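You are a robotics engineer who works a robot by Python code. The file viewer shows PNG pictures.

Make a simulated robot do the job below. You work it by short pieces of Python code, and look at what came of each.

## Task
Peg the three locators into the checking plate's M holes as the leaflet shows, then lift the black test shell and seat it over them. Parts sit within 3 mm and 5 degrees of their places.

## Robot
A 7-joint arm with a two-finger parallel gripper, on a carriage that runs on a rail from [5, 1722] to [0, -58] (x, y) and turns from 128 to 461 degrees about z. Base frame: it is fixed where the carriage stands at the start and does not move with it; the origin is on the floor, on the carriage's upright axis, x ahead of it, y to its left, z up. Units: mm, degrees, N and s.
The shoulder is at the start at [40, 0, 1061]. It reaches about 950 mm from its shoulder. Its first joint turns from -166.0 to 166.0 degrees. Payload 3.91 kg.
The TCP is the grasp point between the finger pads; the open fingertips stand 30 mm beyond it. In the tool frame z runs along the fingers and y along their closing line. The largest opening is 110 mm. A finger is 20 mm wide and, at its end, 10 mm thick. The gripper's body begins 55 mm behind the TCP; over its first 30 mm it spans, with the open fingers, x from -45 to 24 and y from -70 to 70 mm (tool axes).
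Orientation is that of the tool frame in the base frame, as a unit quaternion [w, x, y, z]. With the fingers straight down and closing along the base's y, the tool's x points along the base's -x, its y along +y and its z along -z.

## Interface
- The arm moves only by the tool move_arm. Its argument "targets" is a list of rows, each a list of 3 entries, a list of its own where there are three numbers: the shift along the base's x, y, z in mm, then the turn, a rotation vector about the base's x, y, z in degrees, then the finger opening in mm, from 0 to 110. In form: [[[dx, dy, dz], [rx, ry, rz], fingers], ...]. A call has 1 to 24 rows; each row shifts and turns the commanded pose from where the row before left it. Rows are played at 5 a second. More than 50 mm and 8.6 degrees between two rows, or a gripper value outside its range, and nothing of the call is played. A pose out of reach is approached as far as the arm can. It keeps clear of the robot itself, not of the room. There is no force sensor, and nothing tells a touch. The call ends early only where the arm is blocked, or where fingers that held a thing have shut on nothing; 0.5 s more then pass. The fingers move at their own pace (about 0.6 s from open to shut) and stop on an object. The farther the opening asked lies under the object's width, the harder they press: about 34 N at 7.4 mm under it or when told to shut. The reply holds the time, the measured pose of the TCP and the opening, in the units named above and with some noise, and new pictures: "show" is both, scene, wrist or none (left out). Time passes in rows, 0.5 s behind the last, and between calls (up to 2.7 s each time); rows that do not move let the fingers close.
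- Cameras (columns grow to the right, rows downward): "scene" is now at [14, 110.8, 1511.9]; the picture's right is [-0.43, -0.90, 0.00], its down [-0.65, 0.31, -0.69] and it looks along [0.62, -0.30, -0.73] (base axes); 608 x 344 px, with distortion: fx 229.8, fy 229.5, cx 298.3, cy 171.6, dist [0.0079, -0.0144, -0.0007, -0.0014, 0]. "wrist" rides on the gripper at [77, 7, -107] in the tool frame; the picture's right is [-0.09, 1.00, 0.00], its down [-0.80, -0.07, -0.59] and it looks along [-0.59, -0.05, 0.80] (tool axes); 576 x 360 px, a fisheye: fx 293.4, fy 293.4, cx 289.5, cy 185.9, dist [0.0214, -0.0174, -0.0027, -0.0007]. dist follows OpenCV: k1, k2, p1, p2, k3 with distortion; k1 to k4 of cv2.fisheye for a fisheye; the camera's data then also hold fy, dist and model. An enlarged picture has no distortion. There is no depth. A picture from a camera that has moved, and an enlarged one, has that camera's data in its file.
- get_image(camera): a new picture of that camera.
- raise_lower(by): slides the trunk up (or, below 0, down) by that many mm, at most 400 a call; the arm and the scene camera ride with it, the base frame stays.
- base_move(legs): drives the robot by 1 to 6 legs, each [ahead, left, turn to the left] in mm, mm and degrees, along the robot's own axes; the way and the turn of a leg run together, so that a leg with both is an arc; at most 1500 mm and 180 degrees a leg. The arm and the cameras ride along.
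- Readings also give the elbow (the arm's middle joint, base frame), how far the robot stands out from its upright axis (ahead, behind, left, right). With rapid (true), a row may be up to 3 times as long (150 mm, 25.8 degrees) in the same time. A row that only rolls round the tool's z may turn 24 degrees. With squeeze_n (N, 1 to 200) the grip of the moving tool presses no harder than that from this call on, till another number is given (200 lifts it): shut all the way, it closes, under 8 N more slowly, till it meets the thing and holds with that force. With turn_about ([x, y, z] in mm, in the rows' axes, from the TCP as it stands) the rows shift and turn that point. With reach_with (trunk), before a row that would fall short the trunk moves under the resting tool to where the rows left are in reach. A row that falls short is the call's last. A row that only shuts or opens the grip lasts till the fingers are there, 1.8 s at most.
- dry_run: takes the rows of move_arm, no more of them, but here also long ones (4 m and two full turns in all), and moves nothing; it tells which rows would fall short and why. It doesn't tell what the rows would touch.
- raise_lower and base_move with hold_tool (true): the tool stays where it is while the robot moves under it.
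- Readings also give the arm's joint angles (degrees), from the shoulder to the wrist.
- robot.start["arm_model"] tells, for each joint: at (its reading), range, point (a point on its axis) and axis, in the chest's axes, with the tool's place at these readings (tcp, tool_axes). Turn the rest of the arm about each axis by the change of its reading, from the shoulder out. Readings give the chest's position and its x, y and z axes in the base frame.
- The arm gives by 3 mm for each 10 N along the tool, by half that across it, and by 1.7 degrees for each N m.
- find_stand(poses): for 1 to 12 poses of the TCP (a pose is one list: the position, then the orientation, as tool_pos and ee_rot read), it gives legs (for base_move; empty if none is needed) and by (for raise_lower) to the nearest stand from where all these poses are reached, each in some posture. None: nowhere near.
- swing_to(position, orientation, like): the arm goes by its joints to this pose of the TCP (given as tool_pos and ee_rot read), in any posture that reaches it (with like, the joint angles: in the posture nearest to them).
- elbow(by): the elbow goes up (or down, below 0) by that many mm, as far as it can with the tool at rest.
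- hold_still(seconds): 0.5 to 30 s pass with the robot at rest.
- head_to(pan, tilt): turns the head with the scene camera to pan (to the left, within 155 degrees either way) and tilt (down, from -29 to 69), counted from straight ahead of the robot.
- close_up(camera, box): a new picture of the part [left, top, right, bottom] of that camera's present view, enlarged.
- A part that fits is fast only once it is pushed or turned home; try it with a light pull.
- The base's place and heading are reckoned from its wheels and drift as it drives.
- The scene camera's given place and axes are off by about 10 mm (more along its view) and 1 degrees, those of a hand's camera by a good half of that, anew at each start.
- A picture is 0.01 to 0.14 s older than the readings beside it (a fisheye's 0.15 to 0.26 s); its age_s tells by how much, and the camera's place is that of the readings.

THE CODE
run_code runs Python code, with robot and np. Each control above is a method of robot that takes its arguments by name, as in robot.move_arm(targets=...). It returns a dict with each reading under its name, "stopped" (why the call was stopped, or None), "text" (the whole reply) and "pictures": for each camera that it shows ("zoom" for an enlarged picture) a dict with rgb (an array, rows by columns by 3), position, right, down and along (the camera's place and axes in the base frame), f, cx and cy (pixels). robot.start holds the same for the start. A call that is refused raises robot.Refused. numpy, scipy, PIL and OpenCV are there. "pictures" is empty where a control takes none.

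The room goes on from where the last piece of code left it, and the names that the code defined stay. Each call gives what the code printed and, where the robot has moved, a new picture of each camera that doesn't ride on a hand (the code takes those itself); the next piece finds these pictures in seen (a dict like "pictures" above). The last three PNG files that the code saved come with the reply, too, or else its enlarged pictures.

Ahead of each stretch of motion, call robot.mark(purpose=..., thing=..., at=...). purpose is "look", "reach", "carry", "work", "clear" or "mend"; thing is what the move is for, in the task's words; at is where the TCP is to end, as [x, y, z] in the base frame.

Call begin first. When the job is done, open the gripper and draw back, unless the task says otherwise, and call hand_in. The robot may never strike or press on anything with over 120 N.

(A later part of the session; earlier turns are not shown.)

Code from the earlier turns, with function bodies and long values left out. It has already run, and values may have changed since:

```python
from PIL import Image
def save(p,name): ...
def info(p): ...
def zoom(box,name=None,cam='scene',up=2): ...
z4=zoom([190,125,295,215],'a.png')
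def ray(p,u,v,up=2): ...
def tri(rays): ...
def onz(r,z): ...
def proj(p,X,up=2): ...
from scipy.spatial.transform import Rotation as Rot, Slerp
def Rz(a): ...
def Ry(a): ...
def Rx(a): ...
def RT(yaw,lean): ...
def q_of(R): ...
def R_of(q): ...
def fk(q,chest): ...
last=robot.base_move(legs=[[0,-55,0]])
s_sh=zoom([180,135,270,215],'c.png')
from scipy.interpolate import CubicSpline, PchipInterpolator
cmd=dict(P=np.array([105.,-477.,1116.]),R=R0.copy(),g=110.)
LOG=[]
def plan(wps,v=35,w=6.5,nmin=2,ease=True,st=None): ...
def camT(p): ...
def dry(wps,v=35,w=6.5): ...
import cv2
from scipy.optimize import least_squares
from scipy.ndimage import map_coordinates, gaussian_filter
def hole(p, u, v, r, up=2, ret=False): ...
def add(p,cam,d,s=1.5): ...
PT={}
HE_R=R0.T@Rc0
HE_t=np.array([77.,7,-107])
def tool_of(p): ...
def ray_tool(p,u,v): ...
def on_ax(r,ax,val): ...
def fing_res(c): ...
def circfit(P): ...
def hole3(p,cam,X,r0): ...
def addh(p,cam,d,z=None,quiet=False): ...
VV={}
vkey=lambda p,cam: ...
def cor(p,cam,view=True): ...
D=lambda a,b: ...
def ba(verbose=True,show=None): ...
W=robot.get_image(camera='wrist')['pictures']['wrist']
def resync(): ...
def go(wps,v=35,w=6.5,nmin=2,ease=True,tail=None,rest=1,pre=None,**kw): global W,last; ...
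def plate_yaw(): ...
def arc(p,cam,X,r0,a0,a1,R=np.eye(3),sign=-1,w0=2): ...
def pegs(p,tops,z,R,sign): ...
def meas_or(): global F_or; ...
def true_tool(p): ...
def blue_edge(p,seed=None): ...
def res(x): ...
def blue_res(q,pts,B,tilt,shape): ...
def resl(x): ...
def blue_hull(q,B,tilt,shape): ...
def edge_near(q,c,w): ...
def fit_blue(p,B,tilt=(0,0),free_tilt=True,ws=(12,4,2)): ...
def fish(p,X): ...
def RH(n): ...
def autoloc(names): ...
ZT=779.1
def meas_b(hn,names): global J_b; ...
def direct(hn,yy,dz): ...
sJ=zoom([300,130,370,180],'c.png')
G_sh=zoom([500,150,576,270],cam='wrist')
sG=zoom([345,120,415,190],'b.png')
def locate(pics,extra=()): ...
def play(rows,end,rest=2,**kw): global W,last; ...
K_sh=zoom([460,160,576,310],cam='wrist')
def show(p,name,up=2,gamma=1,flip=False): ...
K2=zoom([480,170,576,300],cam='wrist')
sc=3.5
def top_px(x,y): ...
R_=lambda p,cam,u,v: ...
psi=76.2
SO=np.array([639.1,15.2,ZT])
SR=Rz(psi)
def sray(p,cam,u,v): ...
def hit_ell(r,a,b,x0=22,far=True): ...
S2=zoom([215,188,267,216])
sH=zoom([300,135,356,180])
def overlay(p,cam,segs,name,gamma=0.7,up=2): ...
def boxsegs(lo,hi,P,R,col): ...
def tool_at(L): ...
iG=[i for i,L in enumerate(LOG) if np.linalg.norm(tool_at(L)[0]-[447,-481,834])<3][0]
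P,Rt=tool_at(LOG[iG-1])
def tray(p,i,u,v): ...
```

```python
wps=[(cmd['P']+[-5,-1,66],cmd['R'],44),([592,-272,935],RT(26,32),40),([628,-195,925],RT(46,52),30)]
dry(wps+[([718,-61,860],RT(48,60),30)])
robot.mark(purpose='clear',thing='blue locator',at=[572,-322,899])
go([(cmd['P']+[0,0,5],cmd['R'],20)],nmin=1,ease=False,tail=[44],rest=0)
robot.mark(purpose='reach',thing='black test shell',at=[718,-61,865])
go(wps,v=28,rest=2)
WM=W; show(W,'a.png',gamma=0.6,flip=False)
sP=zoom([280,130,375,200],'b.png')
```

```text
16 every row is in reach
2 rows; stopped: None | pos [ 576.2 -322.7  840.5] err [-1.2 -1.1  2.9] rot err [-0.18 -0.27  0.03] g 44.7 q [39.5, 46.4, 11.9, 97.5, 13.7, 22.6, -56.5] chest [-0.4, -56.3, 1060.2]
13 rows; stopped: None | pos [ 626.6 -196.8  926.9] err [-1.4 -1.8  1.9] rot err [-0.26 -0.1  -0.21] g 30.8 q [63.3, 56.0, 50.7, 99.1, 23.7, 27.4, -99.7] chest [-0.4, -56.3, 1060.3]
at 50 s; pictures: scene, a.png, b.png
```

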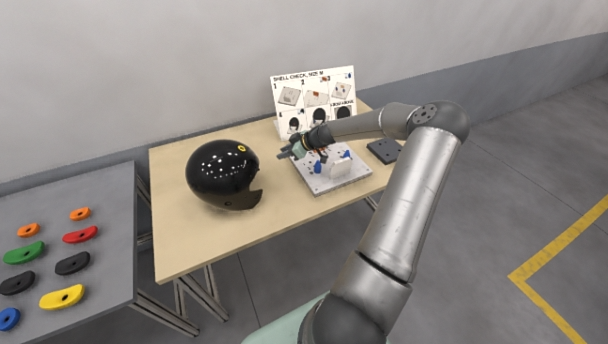

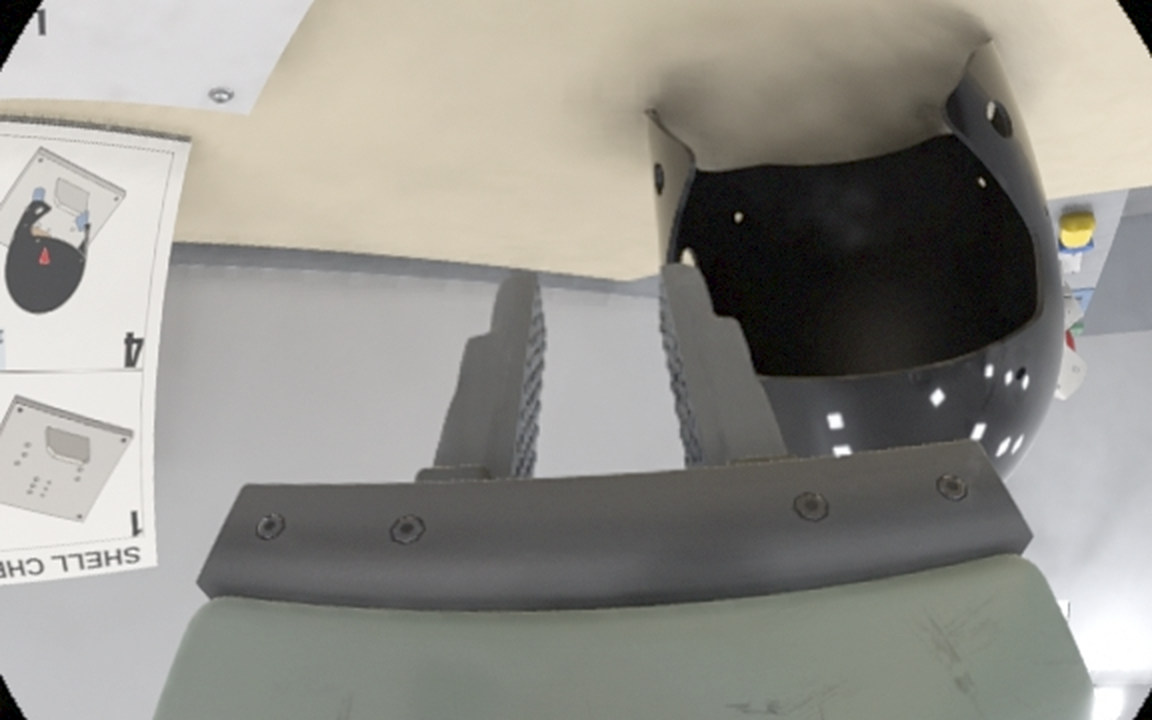

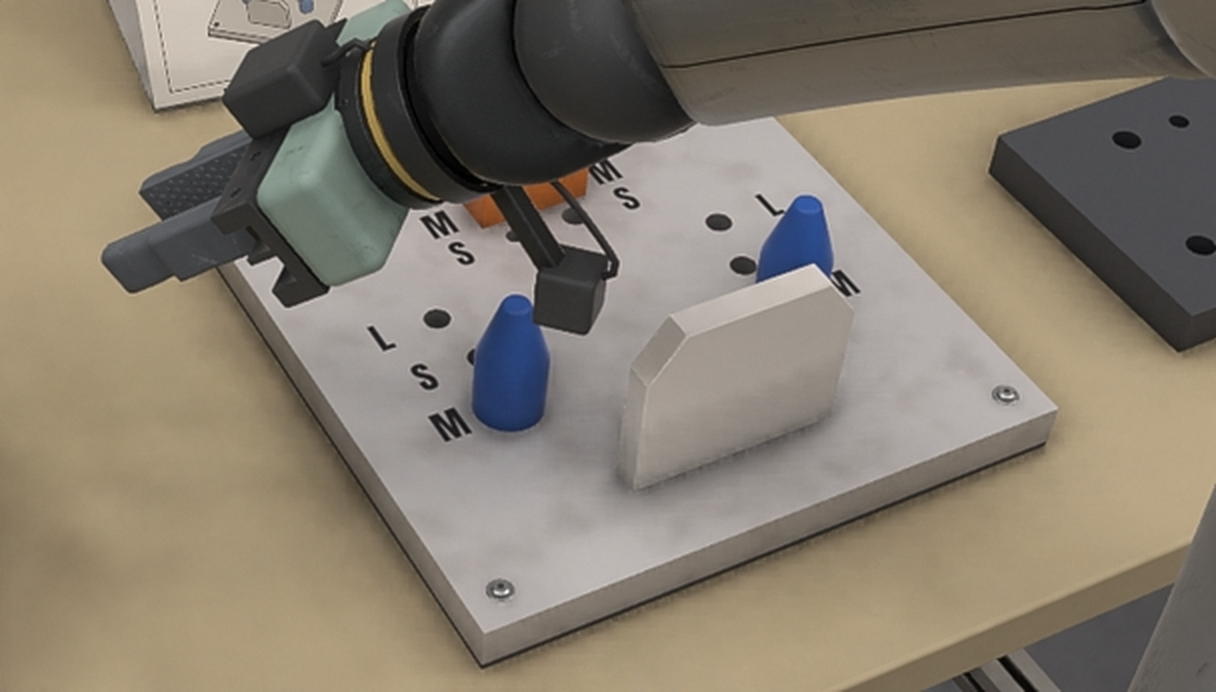

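```python
print(last['elbow'])
M1=zoom([300,40,410,150],cam='wrist'); show(M1,'a.png',gamma=0.5)
M2=zoom([445,10,545,120],cam='wrist'); show(M2,'b.png',gamma=0.5)
M3=zoom([440,95,550,215],cam='wrist'); show(M3,'c.png',gamma=0.5)
M0=zoom([310,10,545,240],cam='wrist')
M4=zoom([85,15,155,85],cam='wrist')
M5=zoom([0,60,100,190],cam='wrist')
sM=zoom([265,120,335,175])
```

```text
[212.1, -337.3, 1253.2]
at 50 s; pictures: a.png, b.png, c.png
```

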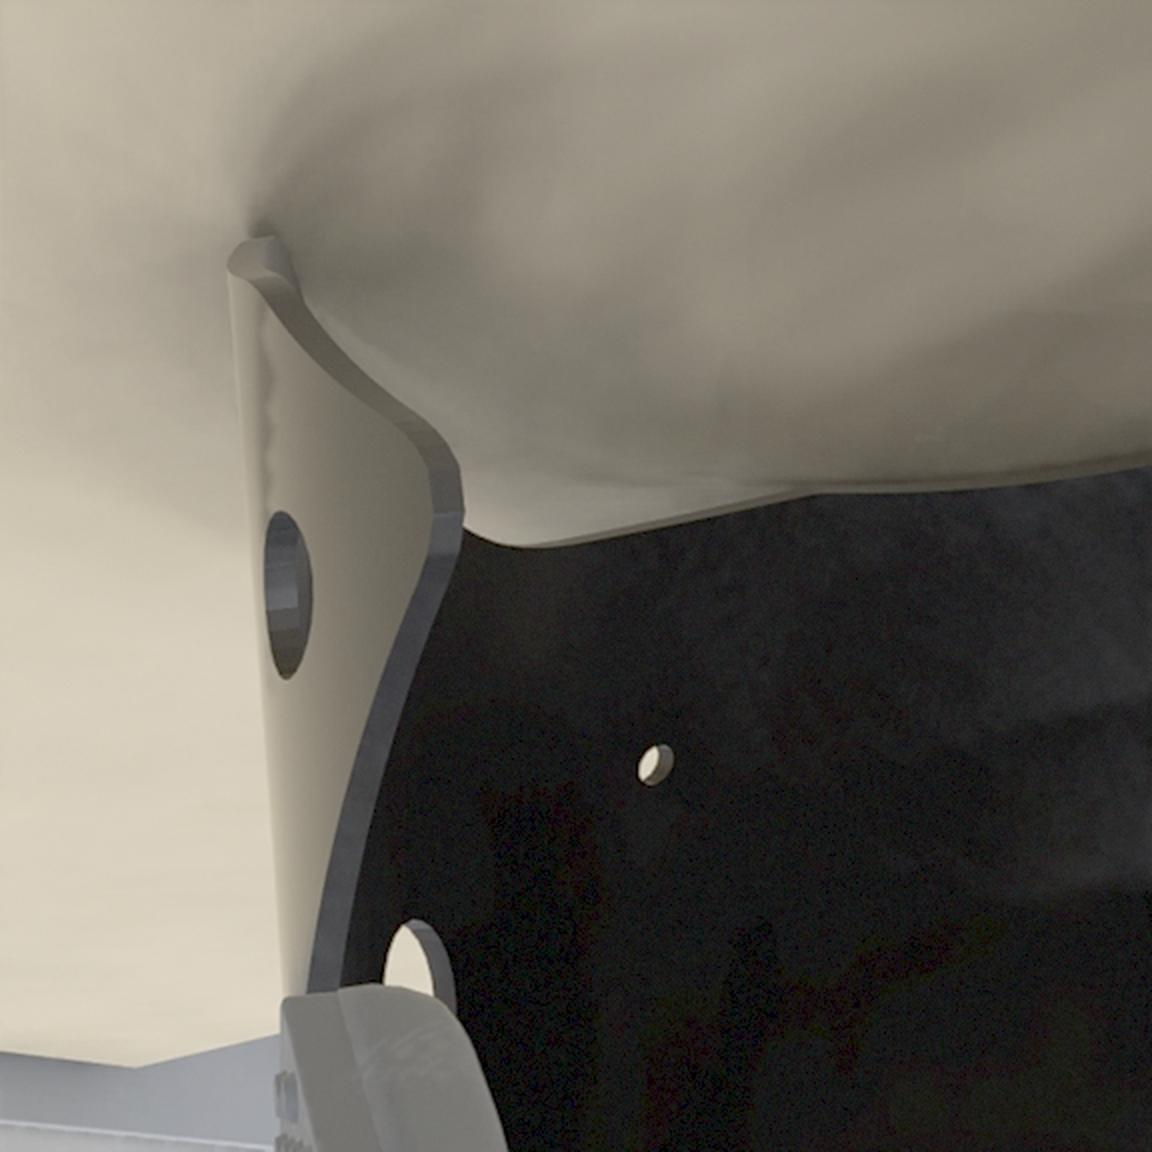

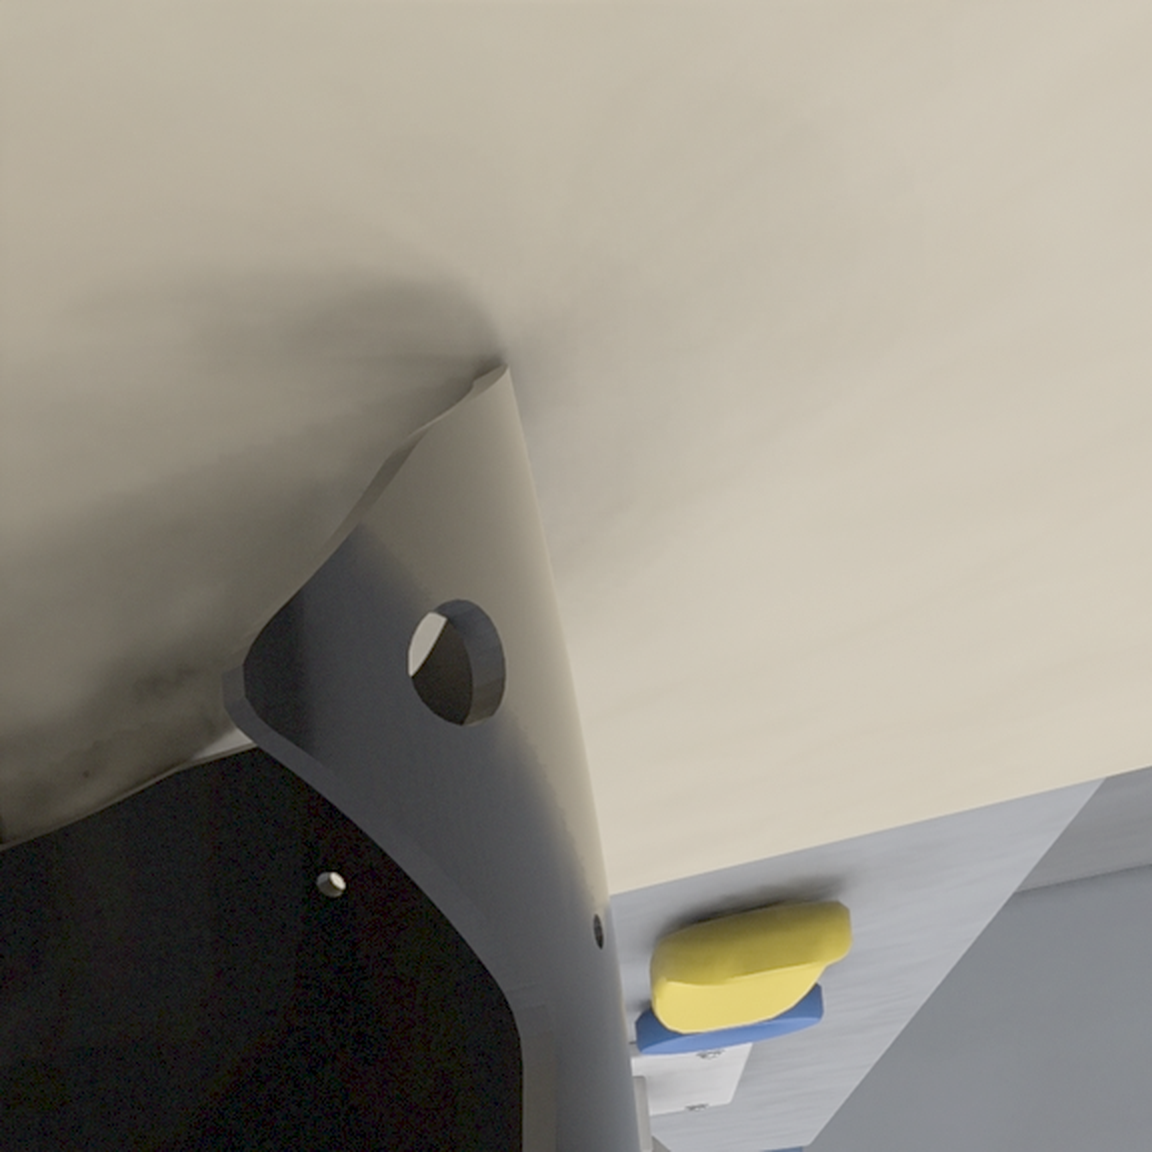

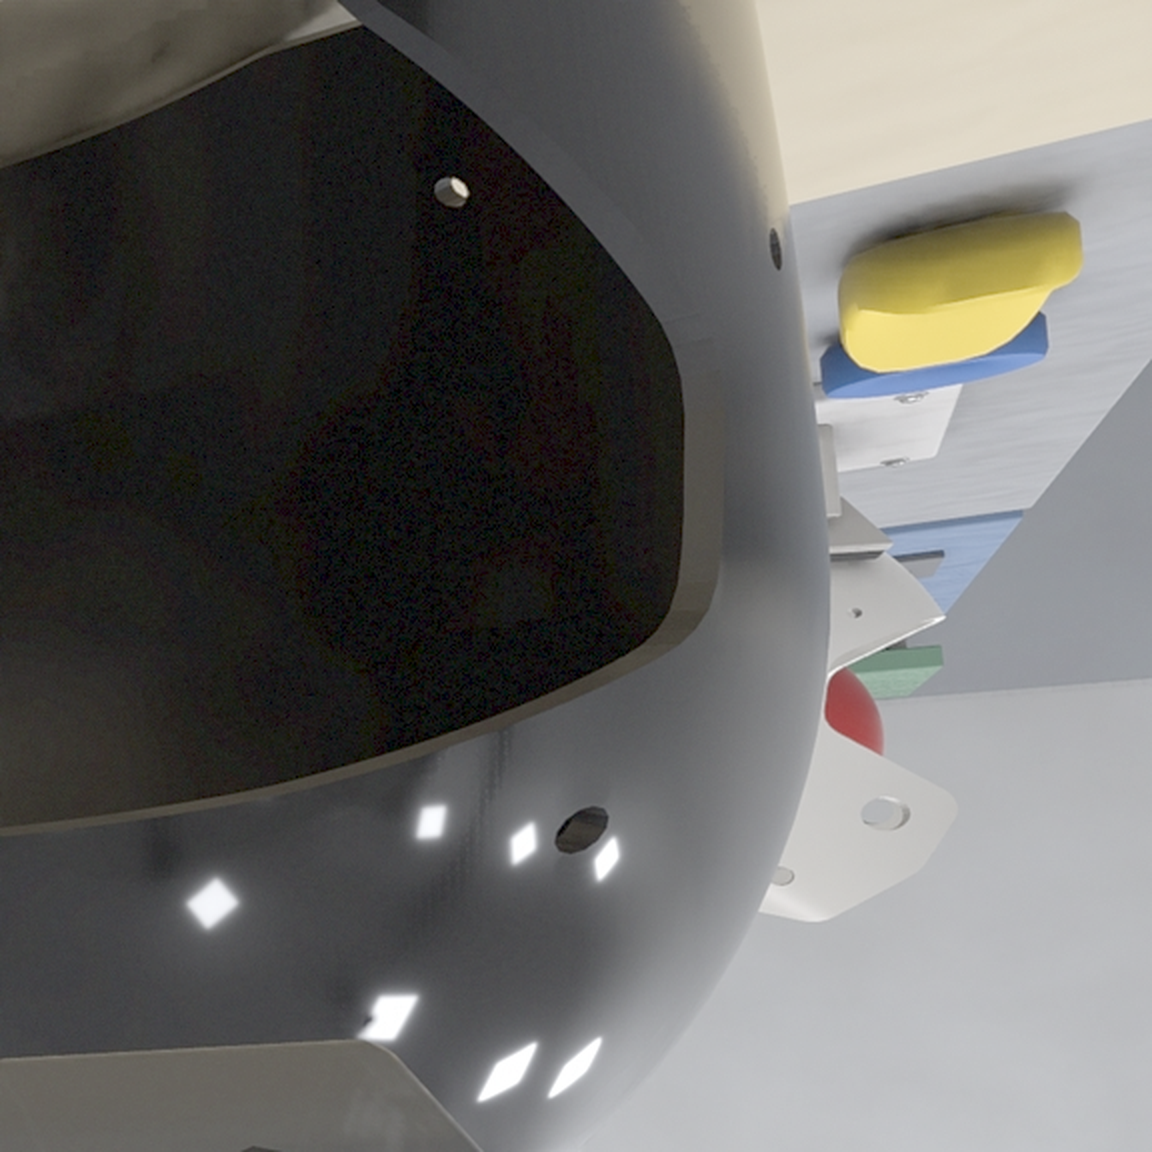

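```python
show(M4,'b.png',up=1); print(proj(cor(M4,'w'),PT['c_fl'],1))
SOBS=[('jh',1,M2,'w',457,662,1.5),('jh',1,S2,'s',977,215,1.5),('jh',1,z4,'s',825,507,1.5),('jh',-1,M1,'w',288,595,1.5),('jh',-1,G_sh,'w',816,565,1.5),
('h1',1,M2,'w',599,931,1),('h1',1,M3,'w',775,248,1),('h1',1,S2,'s',719,227,1.5),('h1',1,z4,'s',748,510,1.5),
('bh',1,M3,'w',581,830,1),('bh',1,s_sh,'s',833,354,1),('bh',1,z4,'s',794,351,1),
('rh',-1,M1,'w',656,764,1),('rh',-1,K_sh,'w',465,470,1),('rh',-1,K2,'w',477,561,1),('rh',1,M2,'w',331,884,1),('rh',1,M3,'w',451,191,1),
('ear',1,S2,'s',304,385,1.5),('ear',1,z4,'s',617,560,1),('h2',1,S2,'s',771,461,1.5),('h2',1,z4,'s',759,587,1),
('st',0,s_sh,'s',752,115,1),('st',0,z4,'s',724,143,1),
('tip',-1,M1,'w',447,505,8),('tip',-1,G_sh,'w',922,530,8),('tip',-1,K_sh,'w',247,428,8),('tip',1,M2,'w',234,690,8),('tip',1,K_sh,'w',957,100,8),('tip',1,S2,'s',1105,48,8),('tip',-1,s_sh,'s',905,297,5),
('kink',-1,M1,'w',820,494,6),('kink',-1,K_sh,'w',490,326,6),('kink',-1,K2,'w',510,386,6),('kink',1,M2,'w',176,772,6)]
def shell_ba():
    global SO,SR,psi,SF
    names=sorted(set(o[0] for o in SOBS)); views=list(dict.fromkeys(vkey(o[2],o[3]) for o in SOBS)); v0={v:VV0.setdefault(v,VV.get(v,np.zeros(6)).copy()) for v in views}
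    def res(x):
        O=np.array([x[0],x[1],ZT]); R=Rz(x[2]); F=x[3:3+3*len(names)].reshape(-1,3); vv=x[3+3*len(names):].reshape(-1,6)
        for v,d in zip(views,vv): VV[v]=v0[v]+d
        out=[(proj(cor(p,c),O+R@(F[names.index(n)]*[1,sg,1]))-[u,v])/s for n,sg,p,c,u,v,s in SOBS]
        out+=[(vv/np.array([[.3,.3,.3,.03,.03,.03] if v[0]=='s' else [1,1,1,.08,.08,.08] for v in views])).ravel(),[F[names.index('st'),1]],[(F[names.index('bh'),0]+75.3)/0.01]]
        return np.concatenate(out)
    s=least_squares(res,np.r_[SO[:2],psi,np.ravel([SF[n] for n in names]),np.zeros(6*len(views))],x_scale='jac'); r=res(s.x)
    SO=np.r_[s.x[:2],ZT]; psi=s.x[2]; SR=Rz(psi); sd=np.sqrt(np.diag(np.linalg.pinv(s.jac.T@s.jac)))
    print('cost',round(2*s.cost,1),SO.round(1),round(psi,2),sd[:3].round(2))
    for i,n in enumerate(names): SF[n]=s.x[3+3*i:6+3*i].copy(); print(n,SF[n].round(1),sd[3+3*i:6+3*i].round(1))
    for v in views: print(v[0],np.array(v[1:4]),VV[v].round(2))
    print([(o[0],o[1],rr.round(1)) for o,rr in zip(SOBS,r[:2*len(SOBS)].reshape(-1,2)) if np.abs(rr).max()>2])
VV0={}
SF=dict(jh=[-77,81,55],h1=[-41,99,83],bh=[-74,71,154],rh=[60,83,37],ear=[21,110,77],h2=[-40,100,25],st=[-56,0,221],tip=[-102,52,57],kink=[65,60,0])
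shell_ba()
show(M0,'a.png',gamma=0.5); show(sM,'c.png',gamma=0.7)
```

```text
[361.39061412 357.01177831]
cost 42.7 [640.   17.1 779.1] 76.16 [0.52 0.52 0.21]
bh [-75.3  71.5 155.2] [0.  0.3 0.6]
ear [ 18.4 111.1  77.7] [1.4 5.9 7.4]
h1 [-43.6  99.6  84.2] [0.5 0.3 0.5]
h2 [-41.7  98.4  22.9] [0.8 6.5 8.6]
jh [-79.4  79.7  52.1] [0.5 0.3 0.6]
kink [60.1 57.4  2.6] [7.9 1.6 3. ]
rh [63.3 84.1 36.7] [5.9 1.2 1.7]
st [-58.6   0.  220.6] [0.5 1.  0.6]
tip [-102.    52.6   56.7] [1.  0.5 0.8]
w [ 529.7 -286.3  932.3] [-0.15 -2.02 -1.23  0.03  0.02 -0.06]
s [  13.4   54.9 1512.2] [-0.09 -0.09 -0.01  0.01 -0.01  0.  ]
s [  14.   110.8 1511.9] [ 0.19 -0.09  0.21  0.   -0.    0.01]
w [ 335.6 -462.6  969.4] [ 0.25 -0.21 -0.21 -0.05 -0.01 -0.04]
s [  14.1   54.4 1511.9] [-0.04  0.11 -0.17  0.01  0.   -0.01]
w [ 466.3 -336.5  936.9] [1.17 0.35 0.37 0.01 0.04 0.05]
w [ 467.4 -336.6  913.3] [-0.13  0.52  0.03 -0.02 -0.01  0.02]
[('tip', -1, array([-2.3, -1.4])), ('tip', 1, array([1.7, 3.3]))]
at 50 s; pictures: b.png, a.png, c.png
```

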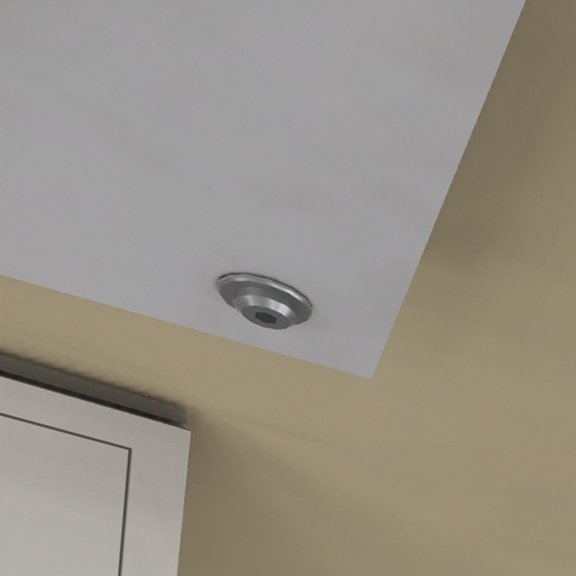

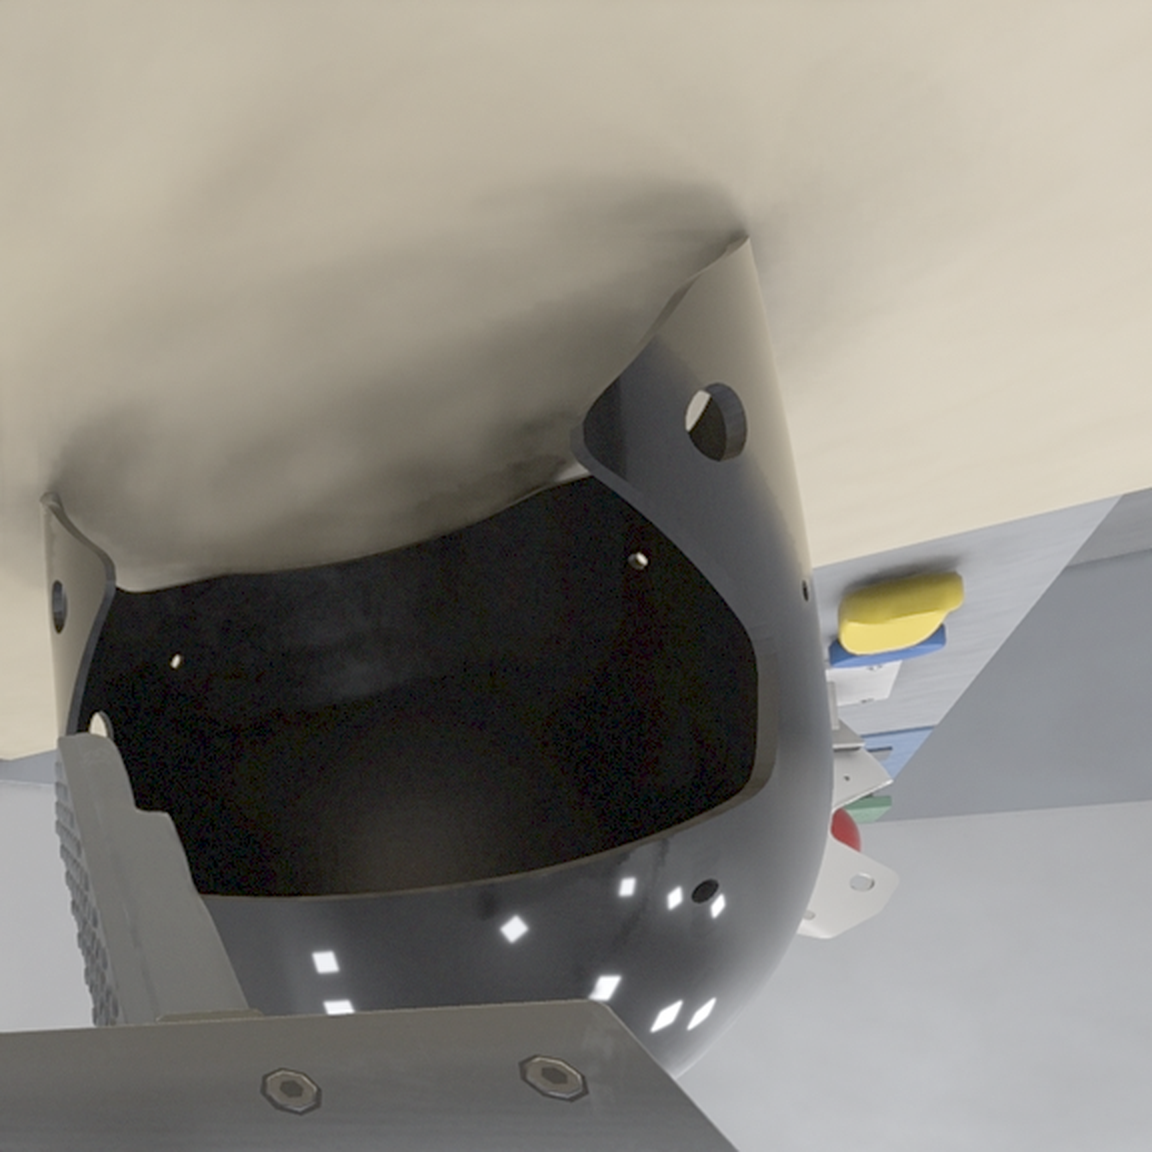

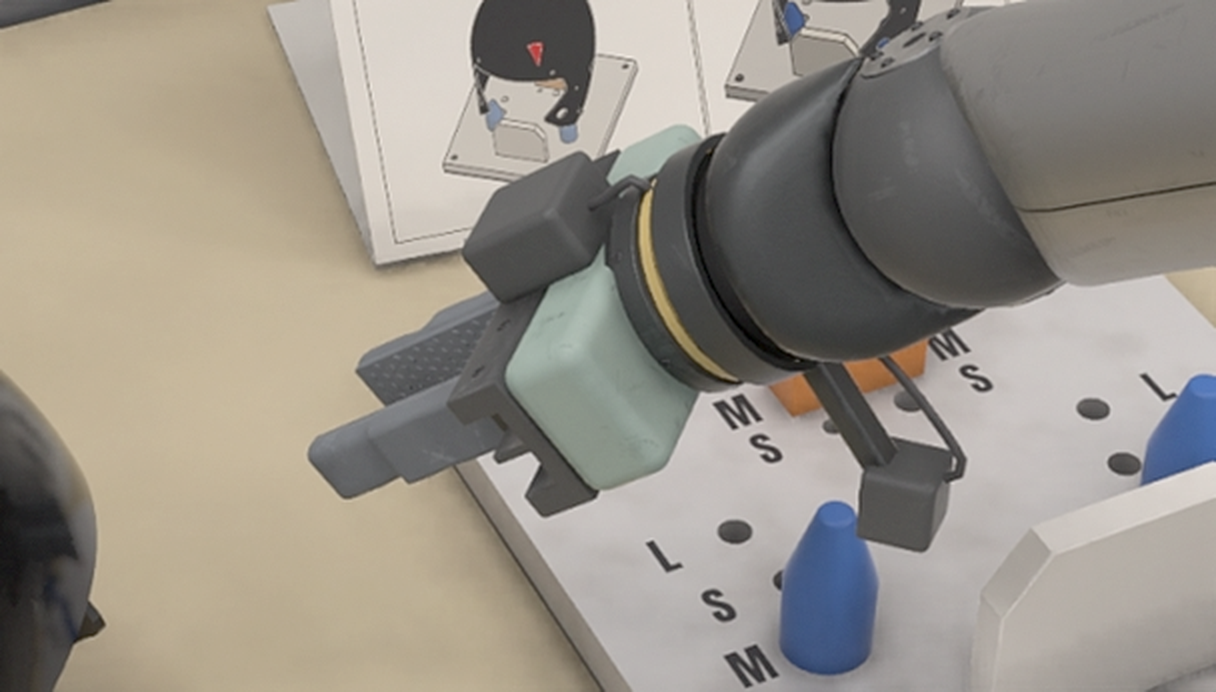

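```python
FIX=[(M4,'w','c_fl',(372*2+.5,378.3*2+.5),2)]
def shell_ba():
    global SO,SR,psi,SF
    names=sorted(set(o[0] for o in SOBS)); views=list(dict.fromkeys(vkey(o[2],o[3]) for o in SOBS)); v0={v:VV0.setdefault(v,VV.get(v,np.zeros(6)).copy()) for v in views}
    def res(x):
        O=np.array([x[0],x[1],ZT]); R=Rz(x[2]); F=x[3:3+3*len(names)].reshape(-1,3); vv=x[3+3*len(names):].reshape(-1,6)
        for v,d in zip(views,vv): VV[v]=v0[v]+d
        out=[(proj(cor(p,c),O+R@(F[names.index(n)]*[1,sg,1]))-[u,v])/s for n,sg,p,c,u,v,s in SOBS]
        out+=[(proj(cor(p,c),PT[n])-uv)/s for p,c,n,uv,s in FIX]
        out+=[(vv/np.array([[.3,.3,.3,.03,.03,.03] if v[0]=='s' else [1.5,1.5,1.5,.08,.08,.08] for v in views])).ravel(),[F[names.index('st'),1]],[(F[names.index('bh'),0]+75.3)/0.01],[(F[names.index('kink'),2]-0.5)/0.5]]
        return np.concatenate(out)
    s=least_squares(res,np.r_[SO[:2],psi,np.ravel([SF[n] for n in names]),np.zeros(6*len(views))],x_scale='jac'); r=res(s.x)
    SO=np.r_[s.x[:2],ZT]; psi=s.x[2]; SR=Rz(psi); sd=np.sqrt(np.diag(np.linalg.pinv(s.jac.T@s.jac)))
    print('cost',round(2*s.cost,1),SO.round(1),round(psi,2),sd[:3].round(2))
    for i,n in enumerate(names): SF[n]=s.x[3+3*i:6+3*i].copy(); print(n,SF[n].round(1),sd[3+3*i:6+3*i].round(1))
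    for v in views:
        if v[0]=='w': print(v[0],np.array(v[1:4]),VV[v].round(2))
    print([(o[0],o[1],rr.round(1)) for o,rr in zip(SOBS,r[:2*len(SOBS)].reshape(-1,2)) if np.abs(rr).max()>2])
shell_ba()
def sray(p,cam,u,v,sg=1):
    o,d=R_(p,cam,u,v); m=np.array([1,sg,1]); return SR.T@(o-SO)*m,SR.T@d*m
def dens(pl,n=300):
    pl=np.array(pl,float); s=np.r_[0,np.cumsum(np.linalg.norm(np.diff(pl,axis=0),axis=1))]; return PchipInterpolator(s,pl)(np.linspace(0,s[-1],n))
def curve_tri(a,b):
    rb=[sray(b[0],b[1],u,v,b[2]) for u,v in dens(b[3])]; out=[]
    for u,v in a[3]:
        r=sray(a[0],a[1],u,v,a[2]); e=[abs((o-r[0])@np.cross(d,r[1]))/np.linalg.norm(np.cross(d,r[1])) for o,d in rb]; k=int(np.argmin(e))
        X=tri([r,rb[k]])[0]; out.append(X); print((u,v),X,round(e[k],2),k)
    return np.array(out)
print('jaw top edge, inner')
jt=curve_tri((M2,'w',1,[(228,715),(262,748),(330,797),(400,862),(460,930),(500,985)]),(S2,'s',1,[(820,80),(835,86),(900,84),(970,71),(1030,53),(1080,37),(1100,38)]))
print('jaw top edge, far inner')
jt2=curve_tri((M1,'w',-1,[(455,570),(430,632),(400,720),(372,830),(350,930)]),(S2,'s',1,[(820,80),(835,86),(900,84),(970,71),(1030,53),(1080,37),(1100,38)]))
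print('temple inner')
tt=curve_tri((M3,'w',1,[(660,325),(680,380),(684,460),(680,560)]),(s_sh,'s',1,[(835,405),(824,420),(820,432),(820,455),(821,478),(828,485),(840,485)]))
print('brow')
for uv in [(712,600),(680,645),(600,684),(500,728),(400,764),(300,791),(150,817),(0,836)]: print(uv,hit_ell(sray(M3,'w',*uv),129,113,far=False))
for uv in [(400,893),(300,899),(210,897)]: print(uv,hit_ell(sray(M0,'w',*uv),129,113,far=False))
```

```text
cost 39.2 [640.3  16.8 779.1] 76.04 [0.56 0.47 0.17]
bh [-75.3  71.6 154.8] [0.  0.2 0.6]
ear [ 18.4 111.3  77.1] [1.4 5.9 7.4]
h1 [-43.6  99.8  83.7] [0.5 0.2 0.6]
h2 [-41.7  98.5  22.2] [0.9 6.5 8.6]
jh [-79.4  79.8  51.5] [0.5 0.2 0.6]
kink [64.3 58.2  0.5] [2.7 0.8 0.5]
rh [66.4 84.9 35.4] [5.  1.  1.3]
st [-58.4   0.  220.2] [0.5 1.  0.6]
tip [-102.    52.7   56.1] [1.  0.5 0.8]
w [ 529.7 -286.3  932.3] [-0.65 -2.7  -1.69 -0.01 -0.01 -0.  ]
w [ 335.6 -462.6  969.4] [-0.01 -0.62  0.25 -0.06 -0.02 -0.03]
w [ 466.3 -336.5  936.9] [1.08 0.12 0.49 0.03 0.   0.04]
w [ 467.4 -336.6  913.3] [-0.4   0.2   0.41  0.   -0.01  0.01]
[('tip', -1, array([-2.2, -1.4])), ('tip', 1, array([1.6, 3.2]))]
jaw top edge, inner
(228, 715) [-99.7  52.6  57.9] 0.01 283
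(262, 748) [-96.   56.3  62.3] 0.0 257
(330, 797) [-89.2  63.8  69. ] 0.01 209
(400, 862) [-78.6  72.2  77. ] 0.0 133
(460, 930) [-69.8  79.4  86. ] 0.01 67
(500, 985) [-63.2  84.4  93.5] 0.02 16
jaw top edge, far inner
(455, 570) [-97.1  54.7  60.7] 0.02 265
(430, 632) [-93.3  59.   64.5] 0.02 238
(400, 720) [-86.7  65.3  70.1] 0.0 191
(372, 830) [-77.2  72.9  77.7] 0.01 123
(350, 930) [-69.8  79.3  85.8] 0.04 67
temple inner
(660, 325) [-61.8  84.9  94.6] 0.02 249
(680, 380) [-61.5  86.3 101.5] 0.05 222
(684, 460) [-62.8  85.7 111.4] 0.02 171
(680, 560) [-64.7  84.2 123.5] 0.04 102
brow
(712, 600) [-59.2  87.8 128.2]
(680, 645) [-64.9  83.5 133.6]
(600, 684) [-75.1  74.4 137.9]
(500, 728) [-84.4  63.9 142.4]
(400, 764) [-91.3  54.  145.9]
(300, 791) [-96.7  44.3 148.3]
(150, 817) [-102.5   29.6  150.3]
(0, 836) [-106.    14.4  151.5]
(400, 893) [-106.1   13.5  151.2]
(300, 899) [-106.7   -8.3  151.2]
(210, 897) [-101.9  -31.5  149.4]
at 50 s; pictures: none, as the robot has not moved
```

```python
C0=np.array([22.,0,115.]); EXP=[(i,j) for i in range(8) for j in range(8) if i+j<=7]
def basis(X):
    d=X-C0; r=np.linalg.norm(d,axis=-1); d=d/r[...,None]
    return r,np.stack([d[...,0]**i*d[...,2]**j for i,j in EXP],-1)
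def fsh(X,c=None):
    r,B=basis(np.asarray(X,float)); return r-B@(COEF if c is None else c)
def sil_pts(p,thr=95):
    g=gaussian_filter(p['rgb'].astype(float).mean(2),0.7); m=(g<thr).astype(np.uint8)
    cs,_=cv2.findContours(m,cv2.RETR_EXTERNAL,cv2.CHAIN_APPROX_NONE); c=max(cs,key=cv2.contourArea)[:,0].astype(float)
    c+=0.5*(c-c.mean(0))/np.linalg.norm(c-c.mean(0),axis=1)[:,None]
    return (c+.5)*2-.5
RAYS=[]
for u,v in sil_pts(s_sh,110)[::12]:
    if v<250 or (u<560 and v<625): RAYS.append(sray(s_sh,'s',u,v))
for uv in [(512,380),(530,470),(555,600),(580,740),(608,890)]: RAYS.append(sray(M2,'w',*uv))
for uv in [(790,205),(812,370),(829,560),(828,680),(812,770),(780,870),(740,960),(690,1035),(620,1118)]: RAYS.append(sray(M3,'w',*uv))
for uv in [(228,275),(238,410),(252,560),(266,760),(281,990)]: RAYS.append(sray(M1,'w',*uv))
for uv in [(780,545),(880,655),(985,768)]: RAYS.append(sray(G_sh,'w',*uv))
for u,v in [(560,62),(420,92),(300,180),(215,305),(172,440),(163,530),(175,640),(205,735),(240,825),(262,868),(290,905),(330,935)]:
    RAYS.append((np.array([170-v/sc,160-u/sc,400.]),np.array([0,0,-1.])))
TH=4.0
PTS=[(SF[k],0,w) for k,w in [('bh',2),('h1',2),('jh',2),('st',2),('ear',.3),('h2',.3)]]+[(SF['tip'],-2,1),(SF['rh'],-TH,.3),(SF['kink'],-TH,.5),(np.array([86,0,0.5]),-TH,.5)]
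PTS+=[(x,-TH,1) for x in np.r_[jt,jt2,tt]]+[(np.array(x),0,.5) for x in [(-106.7,8,151.2),(-102,31,149.8),(-91.3,54,145.9)]]
foot=tri([sray(M1,'w',258,237,-1),sray(M2,'w',503,364),sray(G_sh,'w',680,370,-1)]); print('foot',foot)
PTS+=[(foot[0],-2,1),(np.array([10,95,12.]),-TH,.3)]
COEF=np.zeros(len(EXP)); COEF[0]=120
rng=np.random.default_rng(0); dd=rng.normal(size=(3000,3)); dd/=np.linalg.norm(dd,axis=1)[:,None]; dd=dd[dd[:,2]>-0.9]
t1_=np.cross(dd,rng.normal(size=dd.shape)); t1_/=np.linalg.norm(t1_,axis=1)[:,None]; h=0.15
Bs=lambda a:basis(C0+dd*np.cos(a)+t1_*np.sin(a))[1]
REG=(Bs(1.5*h)-3*Bs(.5*h)+3*Bs(-.5*h)-Bs(-1.5*h))*0.06
for it in range(12):
    Xs=[]
    for o,d in RAYS:
        t=(C0-o)@d+np.linspace(-85,85,171); X=o+t[:,None]*d; X=X[X[:,2]>0]; Xs.append(X[fsh(X).argmin()])
    X=np.array(Xs+[p[0] for p in PTS]); off=np.r_[np.zeros(len(Xs)),[p[1] for p in PTS]]; w=np.r_[np.ones(len(Xs)),[p[2] for p in PTS]]
    r,B=basis(X); c=np.linalg.lstsq(np.r_[B*w[:,None],REG],np.r_[(r-off)*w,np.zeros(len(REG))],rcond=None)[0]; COEF=COEF+0.6*(c-COEF)
e=fsh(X)-off; print(np.abs(e[:len(Xs)]).mean(),e[len(Xs)-34:len(Xs)].round(1),e[len(Xs):].round(1))
from scipy.optimize import brentq
def ysurf(x,z,off=0): return brentq(lambda y:fsh(np.array([x,y,z]))-off,5,140)
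print('   ',[x for x in range(-90,30,10)])
for z in range(10,170,15): print(z,[round(ysurf(x,z),1) for x in range(-90,30,10)])
```

```text
foot (array([-48.1,  94. ,  -4.4]), [0.6, 0.5, 1.1])
0.49738798234607434 [-0.4 -1.  -0.8  0.   0.5  0.7 -0.2 -0.5  0.1  0.2  0.1  0.  -0.2 -0.   0.1 -0.5 -0.8  0.1  0.  -0.3  0.5 -0.2  0.8  1.7  0.4 -1.3 -0.3  0.2 -0.1 -0.8  0.7
  1.6  1.6 -1.3] [-0.1  0.  -0.4 -0.  -1.5 -0.8  0.3 -6.  -0.7  0.2  0.3  0.1  0.7 -0.3 -0.  -0.  -0.3 -0.  -0.1 -0.7 -0.1 -0.4  0.5  0.6  0.9  1.   0.2 -1.   1.3  0.9]
    [-90, -80, -70, -60, -50, -40, -30, -20, -10, 0, 10, 20]
10 [75.5, 82.8, 88.5, 92.9, 96.1, 98.2, 99.5, 99.9, 99.6, 98.7, 97.1, 95.0]
25 [74.8, 82.6, 88.7, 93.5, 97.1, 99.7, 101.4, 102.3, 102.6, 102.3, 101.7, 100.8]
40 [72.8, 81.2, 87.9, 93.2, 97.2, 100.3, 102.5, 103.9, 104.8, 105.3, 105.6, 105.7]
55 [70.1, 79.2, 86.5, 92.3, 96.9, 100.5, 103.2, 105.2, 106.6, 107.8, 108.7, 109.6]
70 [67.1, 77.1, 85.0, 91.5, 96.7, 100.7, 103.9, 106.3, 108.1, 109.7, 111.0, 112.2]
85 [64.8, 75.6, 84.2, 91.2, 96.8, 101.3, 104.8, 107.4, 109.5, 111.0, 112.4, 113.5]
100 [63.7, 75.1, 84.2, 91.5, 97.4, 102.1, 105.7, 108.4, 110.4, 111.9, 112.9, 113.8]
115 [63.3, 75.1, 84.3, 91.7, 97.6, 102.2, 105.9, 108.6, 110.6, 112.0, 112.9, 113.4]
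130 [62.0, 74.0, 83.2, 90.5, 96.4, 101.0, 104.7, 107.6, 109.8, 111.3, 112.2, 112.7]
145 [58.2, 70.7, 80.0, 87.3, 93.2, 97.9, 101.8, 105.0, 107.5, 109.4, 110.7, 111.4]
160 [50.5, 64.3, 74.1, 81.7, 87.8, 92.8, 97.0, 100.6, 103.6, 106.0, 107.8, 108.8]
at 50 s; pictures: none, as the robot has not moved
```

```python
def surf(th,z,off):
    d=np.stack([-np.cos(th),np.sin(th),0*th],-1); lo=np.zeros_like(th); hi=lo+170; c=np.stack([22+0*th,0*th,z+0*th],-1)
    for i in range(18):
        m=(lo+hi)/2; f=fsh(c+d*m[...,None])-off; lo=np.where(f<0,m,lo); hi=np.where(f<0,hi,m)
    return c+d*lo[...,None]
thof=lambda X:np.arctan2(np.abs(np.asarray(X)[...,1]),22-np.asarray(X)[...,0])
def hit(r,off=0,far=False):
    o,d=r; t=(C0-o)@d+np.linspace(-190,190,1500); X=o+t[:,None]*d; f=fsh(X)-off; f[X[:,2]<-8]=50; k=np.where(f<0)[0]
    return X[(k[-1] if far else k[0]) if len(k) else f.argmin()]
low=np.array([hit(sray(S2,'s',*uv)) for uv in [(1119,70),(1105,150),(1085,230),(1065,295),(1030,345),(960,425),(890,495),(850,512),(760,527),(600,546),(480,551)]]); print(low.round(1))
rim=np.array([(86,0,0),(64,58,0),(45,82,7),(25,93,12),(0,97,12),(-25,97,7),(-45,95,0),(-55,93,1),low[5],low[3],low[1],(-102,52.5,54),(-101,52.5,58),(-96,57,63),(-89,65,70),(-79,74,77.5),(-70,81,86),(-63.5,86,93.5),(-62,88,101.5),(-63,87.5,111),(-64.5,86,123.5),(-66,83,133),(-75,74,138),(-84,64,142),(-91,54,146),(-97,44,148),(-102.5,30,150),(-106.5,0,151.5)],float)
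poly=np.r_[np.c_[np.degrees(thof(rim)),rim[:,2]],[[-1,151.5],[-1,260],[181,260],[181,0]]].astype(np.float32)
TT,ZZ=np.meshgrid(np.arange(0,180.1,1.0),np.arange(0.2,236,2.0)); ins=np.array([cv2.pointPolygonTest(poly,(float(a),float(b)),False)>=0 for a,b in zip(TT.ravel(),ZZ.ravel())])
half=np.r_[surf(np.radians(TT.ravel()[ins]),ZZ.ravel()[ins],0),surf(np.radians(TT.ravel()[ins]),ZZ.ravel()[ins],-TH)]
CLOUD=np.r_[half,half*[1,-1,1]]; FRONT=CLOUD[(CLOUD[:,0]<40)&(CLOUD[:,1]<30)]
# centre of mass of the sheet
th=np.radians(TT.ravel()[ins]);zz=ZZ.ravel()[ins]; a=surf(th,zz,-2); A_=np.linalg.norm(np.cross(surf(th+np.radians(1),zz,-2)-a,surf(th,zz+2,-2)-a),axis=1); print('area',2*A_.sum()/1e6,'com',(a*A_[:,None]).sum(0)/A_.sum())
GB=dict(body=([-24,-55,-95],[24,55,-55]),motor=([-45,-16,-94],[-24,16,-57]),cam=([63,-14,-140],[97,15,-100]),brk=([24,-6,-126],[66,8,-108]),fing=([-10,-24,-55],[10,24,12]),tip=([-10,-19,12],[10,19,30]))
def boxd(X,lo,hi):
    c=(np.array(lo)+hi)/2;h=(np.array(hi)-lo)/2; q=np.abs(X-c)-h
    return np.linalg.norm(np.maximum(q,0),axis=1)+np.minimum(q.max(1),0)
def cyld(X,r=37,z0=-240,z1=-94):
    q=np.c_[np.hypot(X[:,0],X[:,1])-r,np.abs(X[:,2]-(z0+z1)/2)-(z1-z0)/2]; return np.linalg.norm(np.maximum(q,0),axis=1)+np.minimum(q.max(1),0)
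WALL=np.array([[x,y,z] for x in(-112.3,-105,-98.3) for y in np.arange(-50,50.1,2) for z in np.arange(0,84.1,2) if z<=84-max(0,abs(y)-34)])
BLUE=np.array([[-44.8+r*np.cos(a),s*71.5+r*np.sin(a),z] for s in(1,-1) for z in np.arange(0,60.1,2) for r in [min(16,16-(z-30)/3)] for a in np.linspace(0,6.28,36)])
def grasp(xt,zt,pitch):
    # far (negative y) cheek; fingertip centre at xt,zt
    tip=np.array([xt,ysurf(xt,zt,-2),zt]); hd=25
    for it in range(4):
        zdir=np.array([np.cos(np.radians(hd))*np.cos(np.radians(pitch)),np.sin(np.radians(hd))*np.cos(np.radians(pitch)),-np.sin(np.radians(pitch))])
        L=np.arange(0,85.); X=tip-L[:,None]*zdir; S=surf(thof(X),X[:,2],-2)
        k=np.array([cv2.pointPolygonTest(poly,(float(a),float(b)),False)>=0 for a,b in zip(np.degrees(thof(X)),X[:,2])]); n=np.argmin(k) if not k.all() else 85
        hd=np.degrees(np.arctan2(S[0,1]-S[n-1,1],S[0,0]-S[n-1,0]))
    nrm=Rz(hd)[:,1]; sag=((S[:n]-tip)@nrm).max(); P=(tip+nrm*sag/2-30*zdir)*[1,-1,1]
    return P,RT(-hd,90-pitch),hd,n,sag
def clear(P,R,droop=0):
    out={}; Rd=Rot.from_rotvec(np.radians(droop)*R[:,2]).as_matrix()@R
    X=(FRONT-P)@Rd
    for k in('body','motor','cam'): out[k]=boxd(X,*GB[k]).min()
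    out['wrist']=cyld(X).min()
    X=(WALL-P)@Rd; out['wall']=min(min(boxd(X,*GB[k]).min() for k in GB),cyld(X).min())
    X=(BLUE-P)@Rd; out['blue']=min(boxd(X,*GB[k]).min() for k in GB)
    out['camz']=min((P+Rd@[x,y,z])[2] for x in(63,97) for y in(-14,15) for z in(-140,-100))
    return ' '.join('%s %.0f'%kv for kv in out.items())
for pitch in (10,20,30,40):
    for xt in (-40,-30,-20):
        for dz in (-8,0):
            zt=120-108*np.sin(np.radians(pitch))+dz; P,R,hd,n,sag=grasp(xt,zt,pitch)
            print(pitch,xt,round(zt),'hd %.0f L %d sag %.1f'%(hd,n,sag),'|',clear(P,R),'|',clear(P,R,8))
```

```text
[[-104.2   53.9   50. ]
 [-100.    62.    40.4]
 [ -94.9   69.5   30.3]
 [ -90.1   74.9   21.3]
 [ -83.4   80.4   16.9]
 [ -70.5   88.1    9.3]
 [ -57.6   92.5   -0.2]
 [ -51.    94.5   -0.2]
 [ -37.2   97.8    4.4]
 [ -12.7   99.5    9. ]
 [   5.5   98.2   11.2]]
area 0.15822691625915425 com [ 34.20357208  66.75429151 130.0061087 ]
10 -40 93 hd 29 L 27 sag 0.7 | body 16 motor 6 cam 61 wrist 29 wall 0 blue 25 camz 20 | body 9 motor 10 cam 61 wrist 29 wall 4 blue 27 camz 19
10 -40 101 hd 29 L 26 sag 0.7 | body 8 motor 7 cam 61 wrist 26 wall 8 blue 33 camz 28 | body 1 motor 10 cam 61 wrist 26 wall 12 blue 35 camz 27
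10 -30 93 hd 26 L 37 sag 1.4 | body 15 motor 3 cam 51 wrist 24 wall 1 blue 27 camz 20 | body 8 motor 7 cam 51 wrist 24 wall 5 blue 29 camz 19
10 -30 101 hd 26 L 37 sag 1.4 | body 7 motor 3 cam 51 wrist 21 wall 9 blue 34 camz 28 | body 0 motor 6 cam 51 wrist 21 wall 13 blue 37 camz 27
10 -20 93 hd 23 L 47 sag 2.2 | body 11 motor -1 cam 41 wrist 20 wall 3 blue 28 camz 20 | body 7 motor 3 cam 41 wrist 20 wall 7 blue 31 camz 19
10 -20 101 hd 24 L 48 sag 2.3 | body 4 motor -0 cam 42 wrist 16 wall 11 blue 36 camz 28 | body -1 motor 3 cam 42 wrist 16 wall 15 blue 38 camz 27
20 -40 75 hd 29 L 36 sag 1.3 | body 12 motor -0 cam 66 wrist 20 wall -2 blue 8 camz 28 | body 6 motor 3 cam 66 wrist 20 wall 1 blue 11 camz 27
20 -40 83 hd 28 L 30 sag 0.9 | body 5 motor 1 cam 67 wrist 19 wall 6 blue 16 camz 36 | body -0 motor 5 cam 67 wrist 19 wall 9 blue 18 camz 35
20 -30 75 hd 26 L 44 sag 2.0 | body 12 motor -3 cam 56 wrist 16 wall -1 blue 11 camz 28 | body 5 motor 1 cam 56 wrist 16 wall 3 blue 14 camz 27
20 -30 83 hd 25 L 40 sag 1.6 | body 4 motor -1 cam 58 wrist 14 wall 6 blue 19 camz 36 | body -2 motor 2 cam 58 wrist 14 wall 11 blue 21 camz 35
20 -20 75 hd 23 L 52 sag 2.7 | body 10 motor -4 cam 47 wrist 13 wall 2 blue 14 camz 28 | body 4 motor -1 cam 47 wrist 13 wall 6 blue 17 camz 27
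20 -20 83 hd 23 L 49 sag 2.3 | body 3 motor -3 cam 49 wrist 10 wall 9 blue 22 camz 36 | body -3 motor -1 cam 49 wrist 10 wall 14 blue 25 camz 35
30 -40 58 hd 31 L 48 sag 2.3 | body 10 motor -2 cam 68 wrist 9 wall -3 blue -3 camz 39 | body 6 motor -2 cam 67 wrist 9 wall -1 blue -2 camz 38
30 -40 66 hd 30 L 41 sag 1.6 | body 3 motor -5 cam 70 wrist 7 wall 4 blue 1 camz 47 | body -2 motor -2 cam 70 wrist 7 wall 7 blue 4 camz 46
30 -30 58 hd 27 L 54 sag 2.9 | body 9 motor -5 cam 58 wrist 6 wall -1 blue -1 camz 39 | body 4 motor -4 cam 58 wrist 6 wall 3 blue 1 camz 38
30 -30 66 hd 26 L 48 sag 2.1 | body 1 motor -7 cam 61 wrist 4 wall 6 blue 6 camz 47 | body -3 motor -3 cam 61 wrist 4 wall 10 blue 8 camz 46
30 -20 58 hd 23 L 61 sag 3.5 | body 7 motor -8 cam 50 wrist 3 wall 3 blue 3 camz 39 | body 3 motor -6 cam 49 wrist 3 wall 8 blue 6 camz 38
30 -20 66 hd 22 L 55 sag 2.7 | body -0 motor -8 cam 53 wrist 1 wall 10 blue 10 camz 47 | body -3 motor -4 cam 52 wrist 1 wall 15 blue 13 camz 46
40 -40 43 hd 31 L 58 sag 3.0 | body 7 motor -6 cam 66 wrist -1 wall -2 blue -8 camz 52 | body 5 motor -4 cam 66 wrist -1 wall 1 blue -8 camz 51
40 -40 51 hd 30 L 51 sag 2.2 | body 1 motor -10 cam 70 wrist -3 wall 4 blue -4 camz 60 | body -2 motor -7 cam 70 wrist -3 wall 7 blue -3 camz 59
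40 -30 43 hd 27 L 64 sag 3.7 | body 7 motor -9 cam 58 wrist -3 wall 3 blue -8 camz 52 | body 4 motor -6 cam 58 wrist -3 wall 7 blue -7 camz 51
40 -30 51 hd 26 L 58 sag 2.8 | body -0 motor -10 cam 62 wrist -5 wall 9 blue -4 camz 60 | body -3 motor -8 cam 61 wrist -5 wall 13 blue -1 camz 59
40 -20 43 hd 22 L 70 sag 4.3 | body 3 motor -10 cam 50 wrist -5 wall 7 blue -5 camz 52 | body 1 motor -9 cam 50 wrist -5 wall 12 blue -2 camz 51
40 -20 51 hd 21 L 64 sag 3.3 | body -3 motor -10 cam 54 wrist -7 wall 13 blue 1 camz 60 | body -4 motor -9 cam 54 wrist -7 wall 18 blue 4 camz 59
at 50 s; pictures: none, as the robot has not moved
```

```python
iM=len(LOG)-1
for n,m,a,b in [('back rail',(447,404),(310,395),(413,470)),('motor top',(575,228),(422,182),(518,346)),('motor low',(464,256),(388,250),(484,388)),('green fr',(645,462),(466,440),(515,520)),('green back',(570,350),(364,294),(463,415))]:
    print(n,tri([tray(sM,iM,*m),tray(sH,27,*a),tray(sG,23,*b)]))
P,Rt=true_tool(M1); print(P,tool_of(M1)[0])
segs=[]
for k in('body','motor','cam'): segs+=boxsegs(*GB[k],P,Rt,(255,0,0))
segs+=boxsegs([-9.5,15.4,-55],[9.5,25.4,30],P,Rt,(0,255,0))
overlay(sM,'s',segs,'a.png')
for pitch in (3,8,13):
    for xt in (-32,-26):
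        for dz in (2,5):
            zt=120-108*np.sin(np.radians(pitch))+dz; P,R,hd,n,sag=grasp(xt,zt,pitch)
            print(pitch,xt,round(zt),'hd %.0f L %d sag %.1f'%(hd,n,sag),'|',clear(P,R),'|',clear(P,R,4))
```

```text
back rail (array([-22.2,  57. , -56.3]), [0.5, 0.8, 0.4])
motor top (array([ -40.2,   23.8, -104.2]), [1.5, 1.1, 0.5])
motor low (array([-43.6,  17.6, -62.6]), [1.5, 1.5, 0.3])
green fr (array([ 19.3,  52.5, -94.8]), [1.0, 1.0, 1.0])
green back (array([ -22.3,   54.8, -101.4]), [1.2, 1.7, 0.7])
[ 625.59718302 -198.34065352  924.186594  ] [ 626.56960796 -196.78102436  926.85646682]
3 -32 116 hd 27 L 36 sag 1.3 | body 3 motor 6 cam 47 wrist 25 wall 13 blue 47 camz 26 | body 2 motor 8 cam 47 wrist 25 wall 15 blue 49 camz 26
3 -32 119 hd 28 L 37 sag 1.4 | body 0 motor 6 cam 47 wrist 23 wall 16 blue 50 camz 29 | body -1 motor 7 cam 47 wrist 23 wall 18 blue 52 camz 29
3 -26 116 hd 26 L 43 sag 1.9 | body 3 motor 4 cam 41 wrist 21 wall 13 blue 48 camz 26 | body 1 motor 5 cam 41 wrist 21 wall 16 blue 49 camz 26
3 -26 119 hd 26 L 43 sag 1.9 | body 0 motor 4 cam 41 wrist 21 wall 16 blue 51 camz 29 | body -2 motor 5 cam 41 wrist 21 wall 19 blue 52 camz 29
8 -32 107 hd 27 L 36 sag 1.3 | body 5 motor 4 cam 52 wrist 22 wall 11 blue 39 camz 29 | body 2 motor 6 cam 52 wrist 22 wall 13 blue 41 camz 28
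8 -32 110 hd 27 L 36 sag 1.3 | body 2 motor 4 cam 52 wrist 21 wall 14 blue 42 camz 32 | body -1 motor 6 cam 52 wrist 21 wall 16 blue 44 camz 31
8 -26 107 hd 26 L 42 sag 1.8 | body 4 motor 2 cam 46 wrist 19 wall 12 blue 40 camz 29 | body 1 motor 4 cam 46 wrist 19 wall 14 blue 41 camz 28
8 -26 110 hd 26 L 43 sag 1.9 | body 1 motor 2 cam 46 wrist 18 wall 15 blue 43 camz 32 | body -1 motor 3 cam 46 wrist 18 wall 17 blue 44 camz 31
13 -32 98 hd 26 L 35 sag 1.2 | body 5 motor 3 cam 56 wrist 20 wall 10 blue 31 camz 32 | body 1 motor 4 cam 56 wrist 20 wall 12 blue 33 camz 32
13 -32 101 hd 27 L 36 sag 1.3 | body 1 motor 3 cam 56 wrist 19 wall 13 blue 34 camz 35 | body -2 motor 4 cam 56 wrist 19 wall 15 blue 36 camz 35
13 -26 98 hd 25 L 42 sag 1.8 | body 4 motor 1 cam 50 wrist 16 wall 11 blue 32 camz 32 | body 0 motor 2 cam 50 wrist 16 wall 13 blue 34 camz 32
13 -26 101 hd 25 L 42 sag 1.8 | body 1 motor 1 cam 51 wrist 16 wall 14 blue 35 camz 35 | body -2 motor 2 cam 51 wrist 16 wall 16 blue 37 camz 35
at 50 s; pictures: a.png
```

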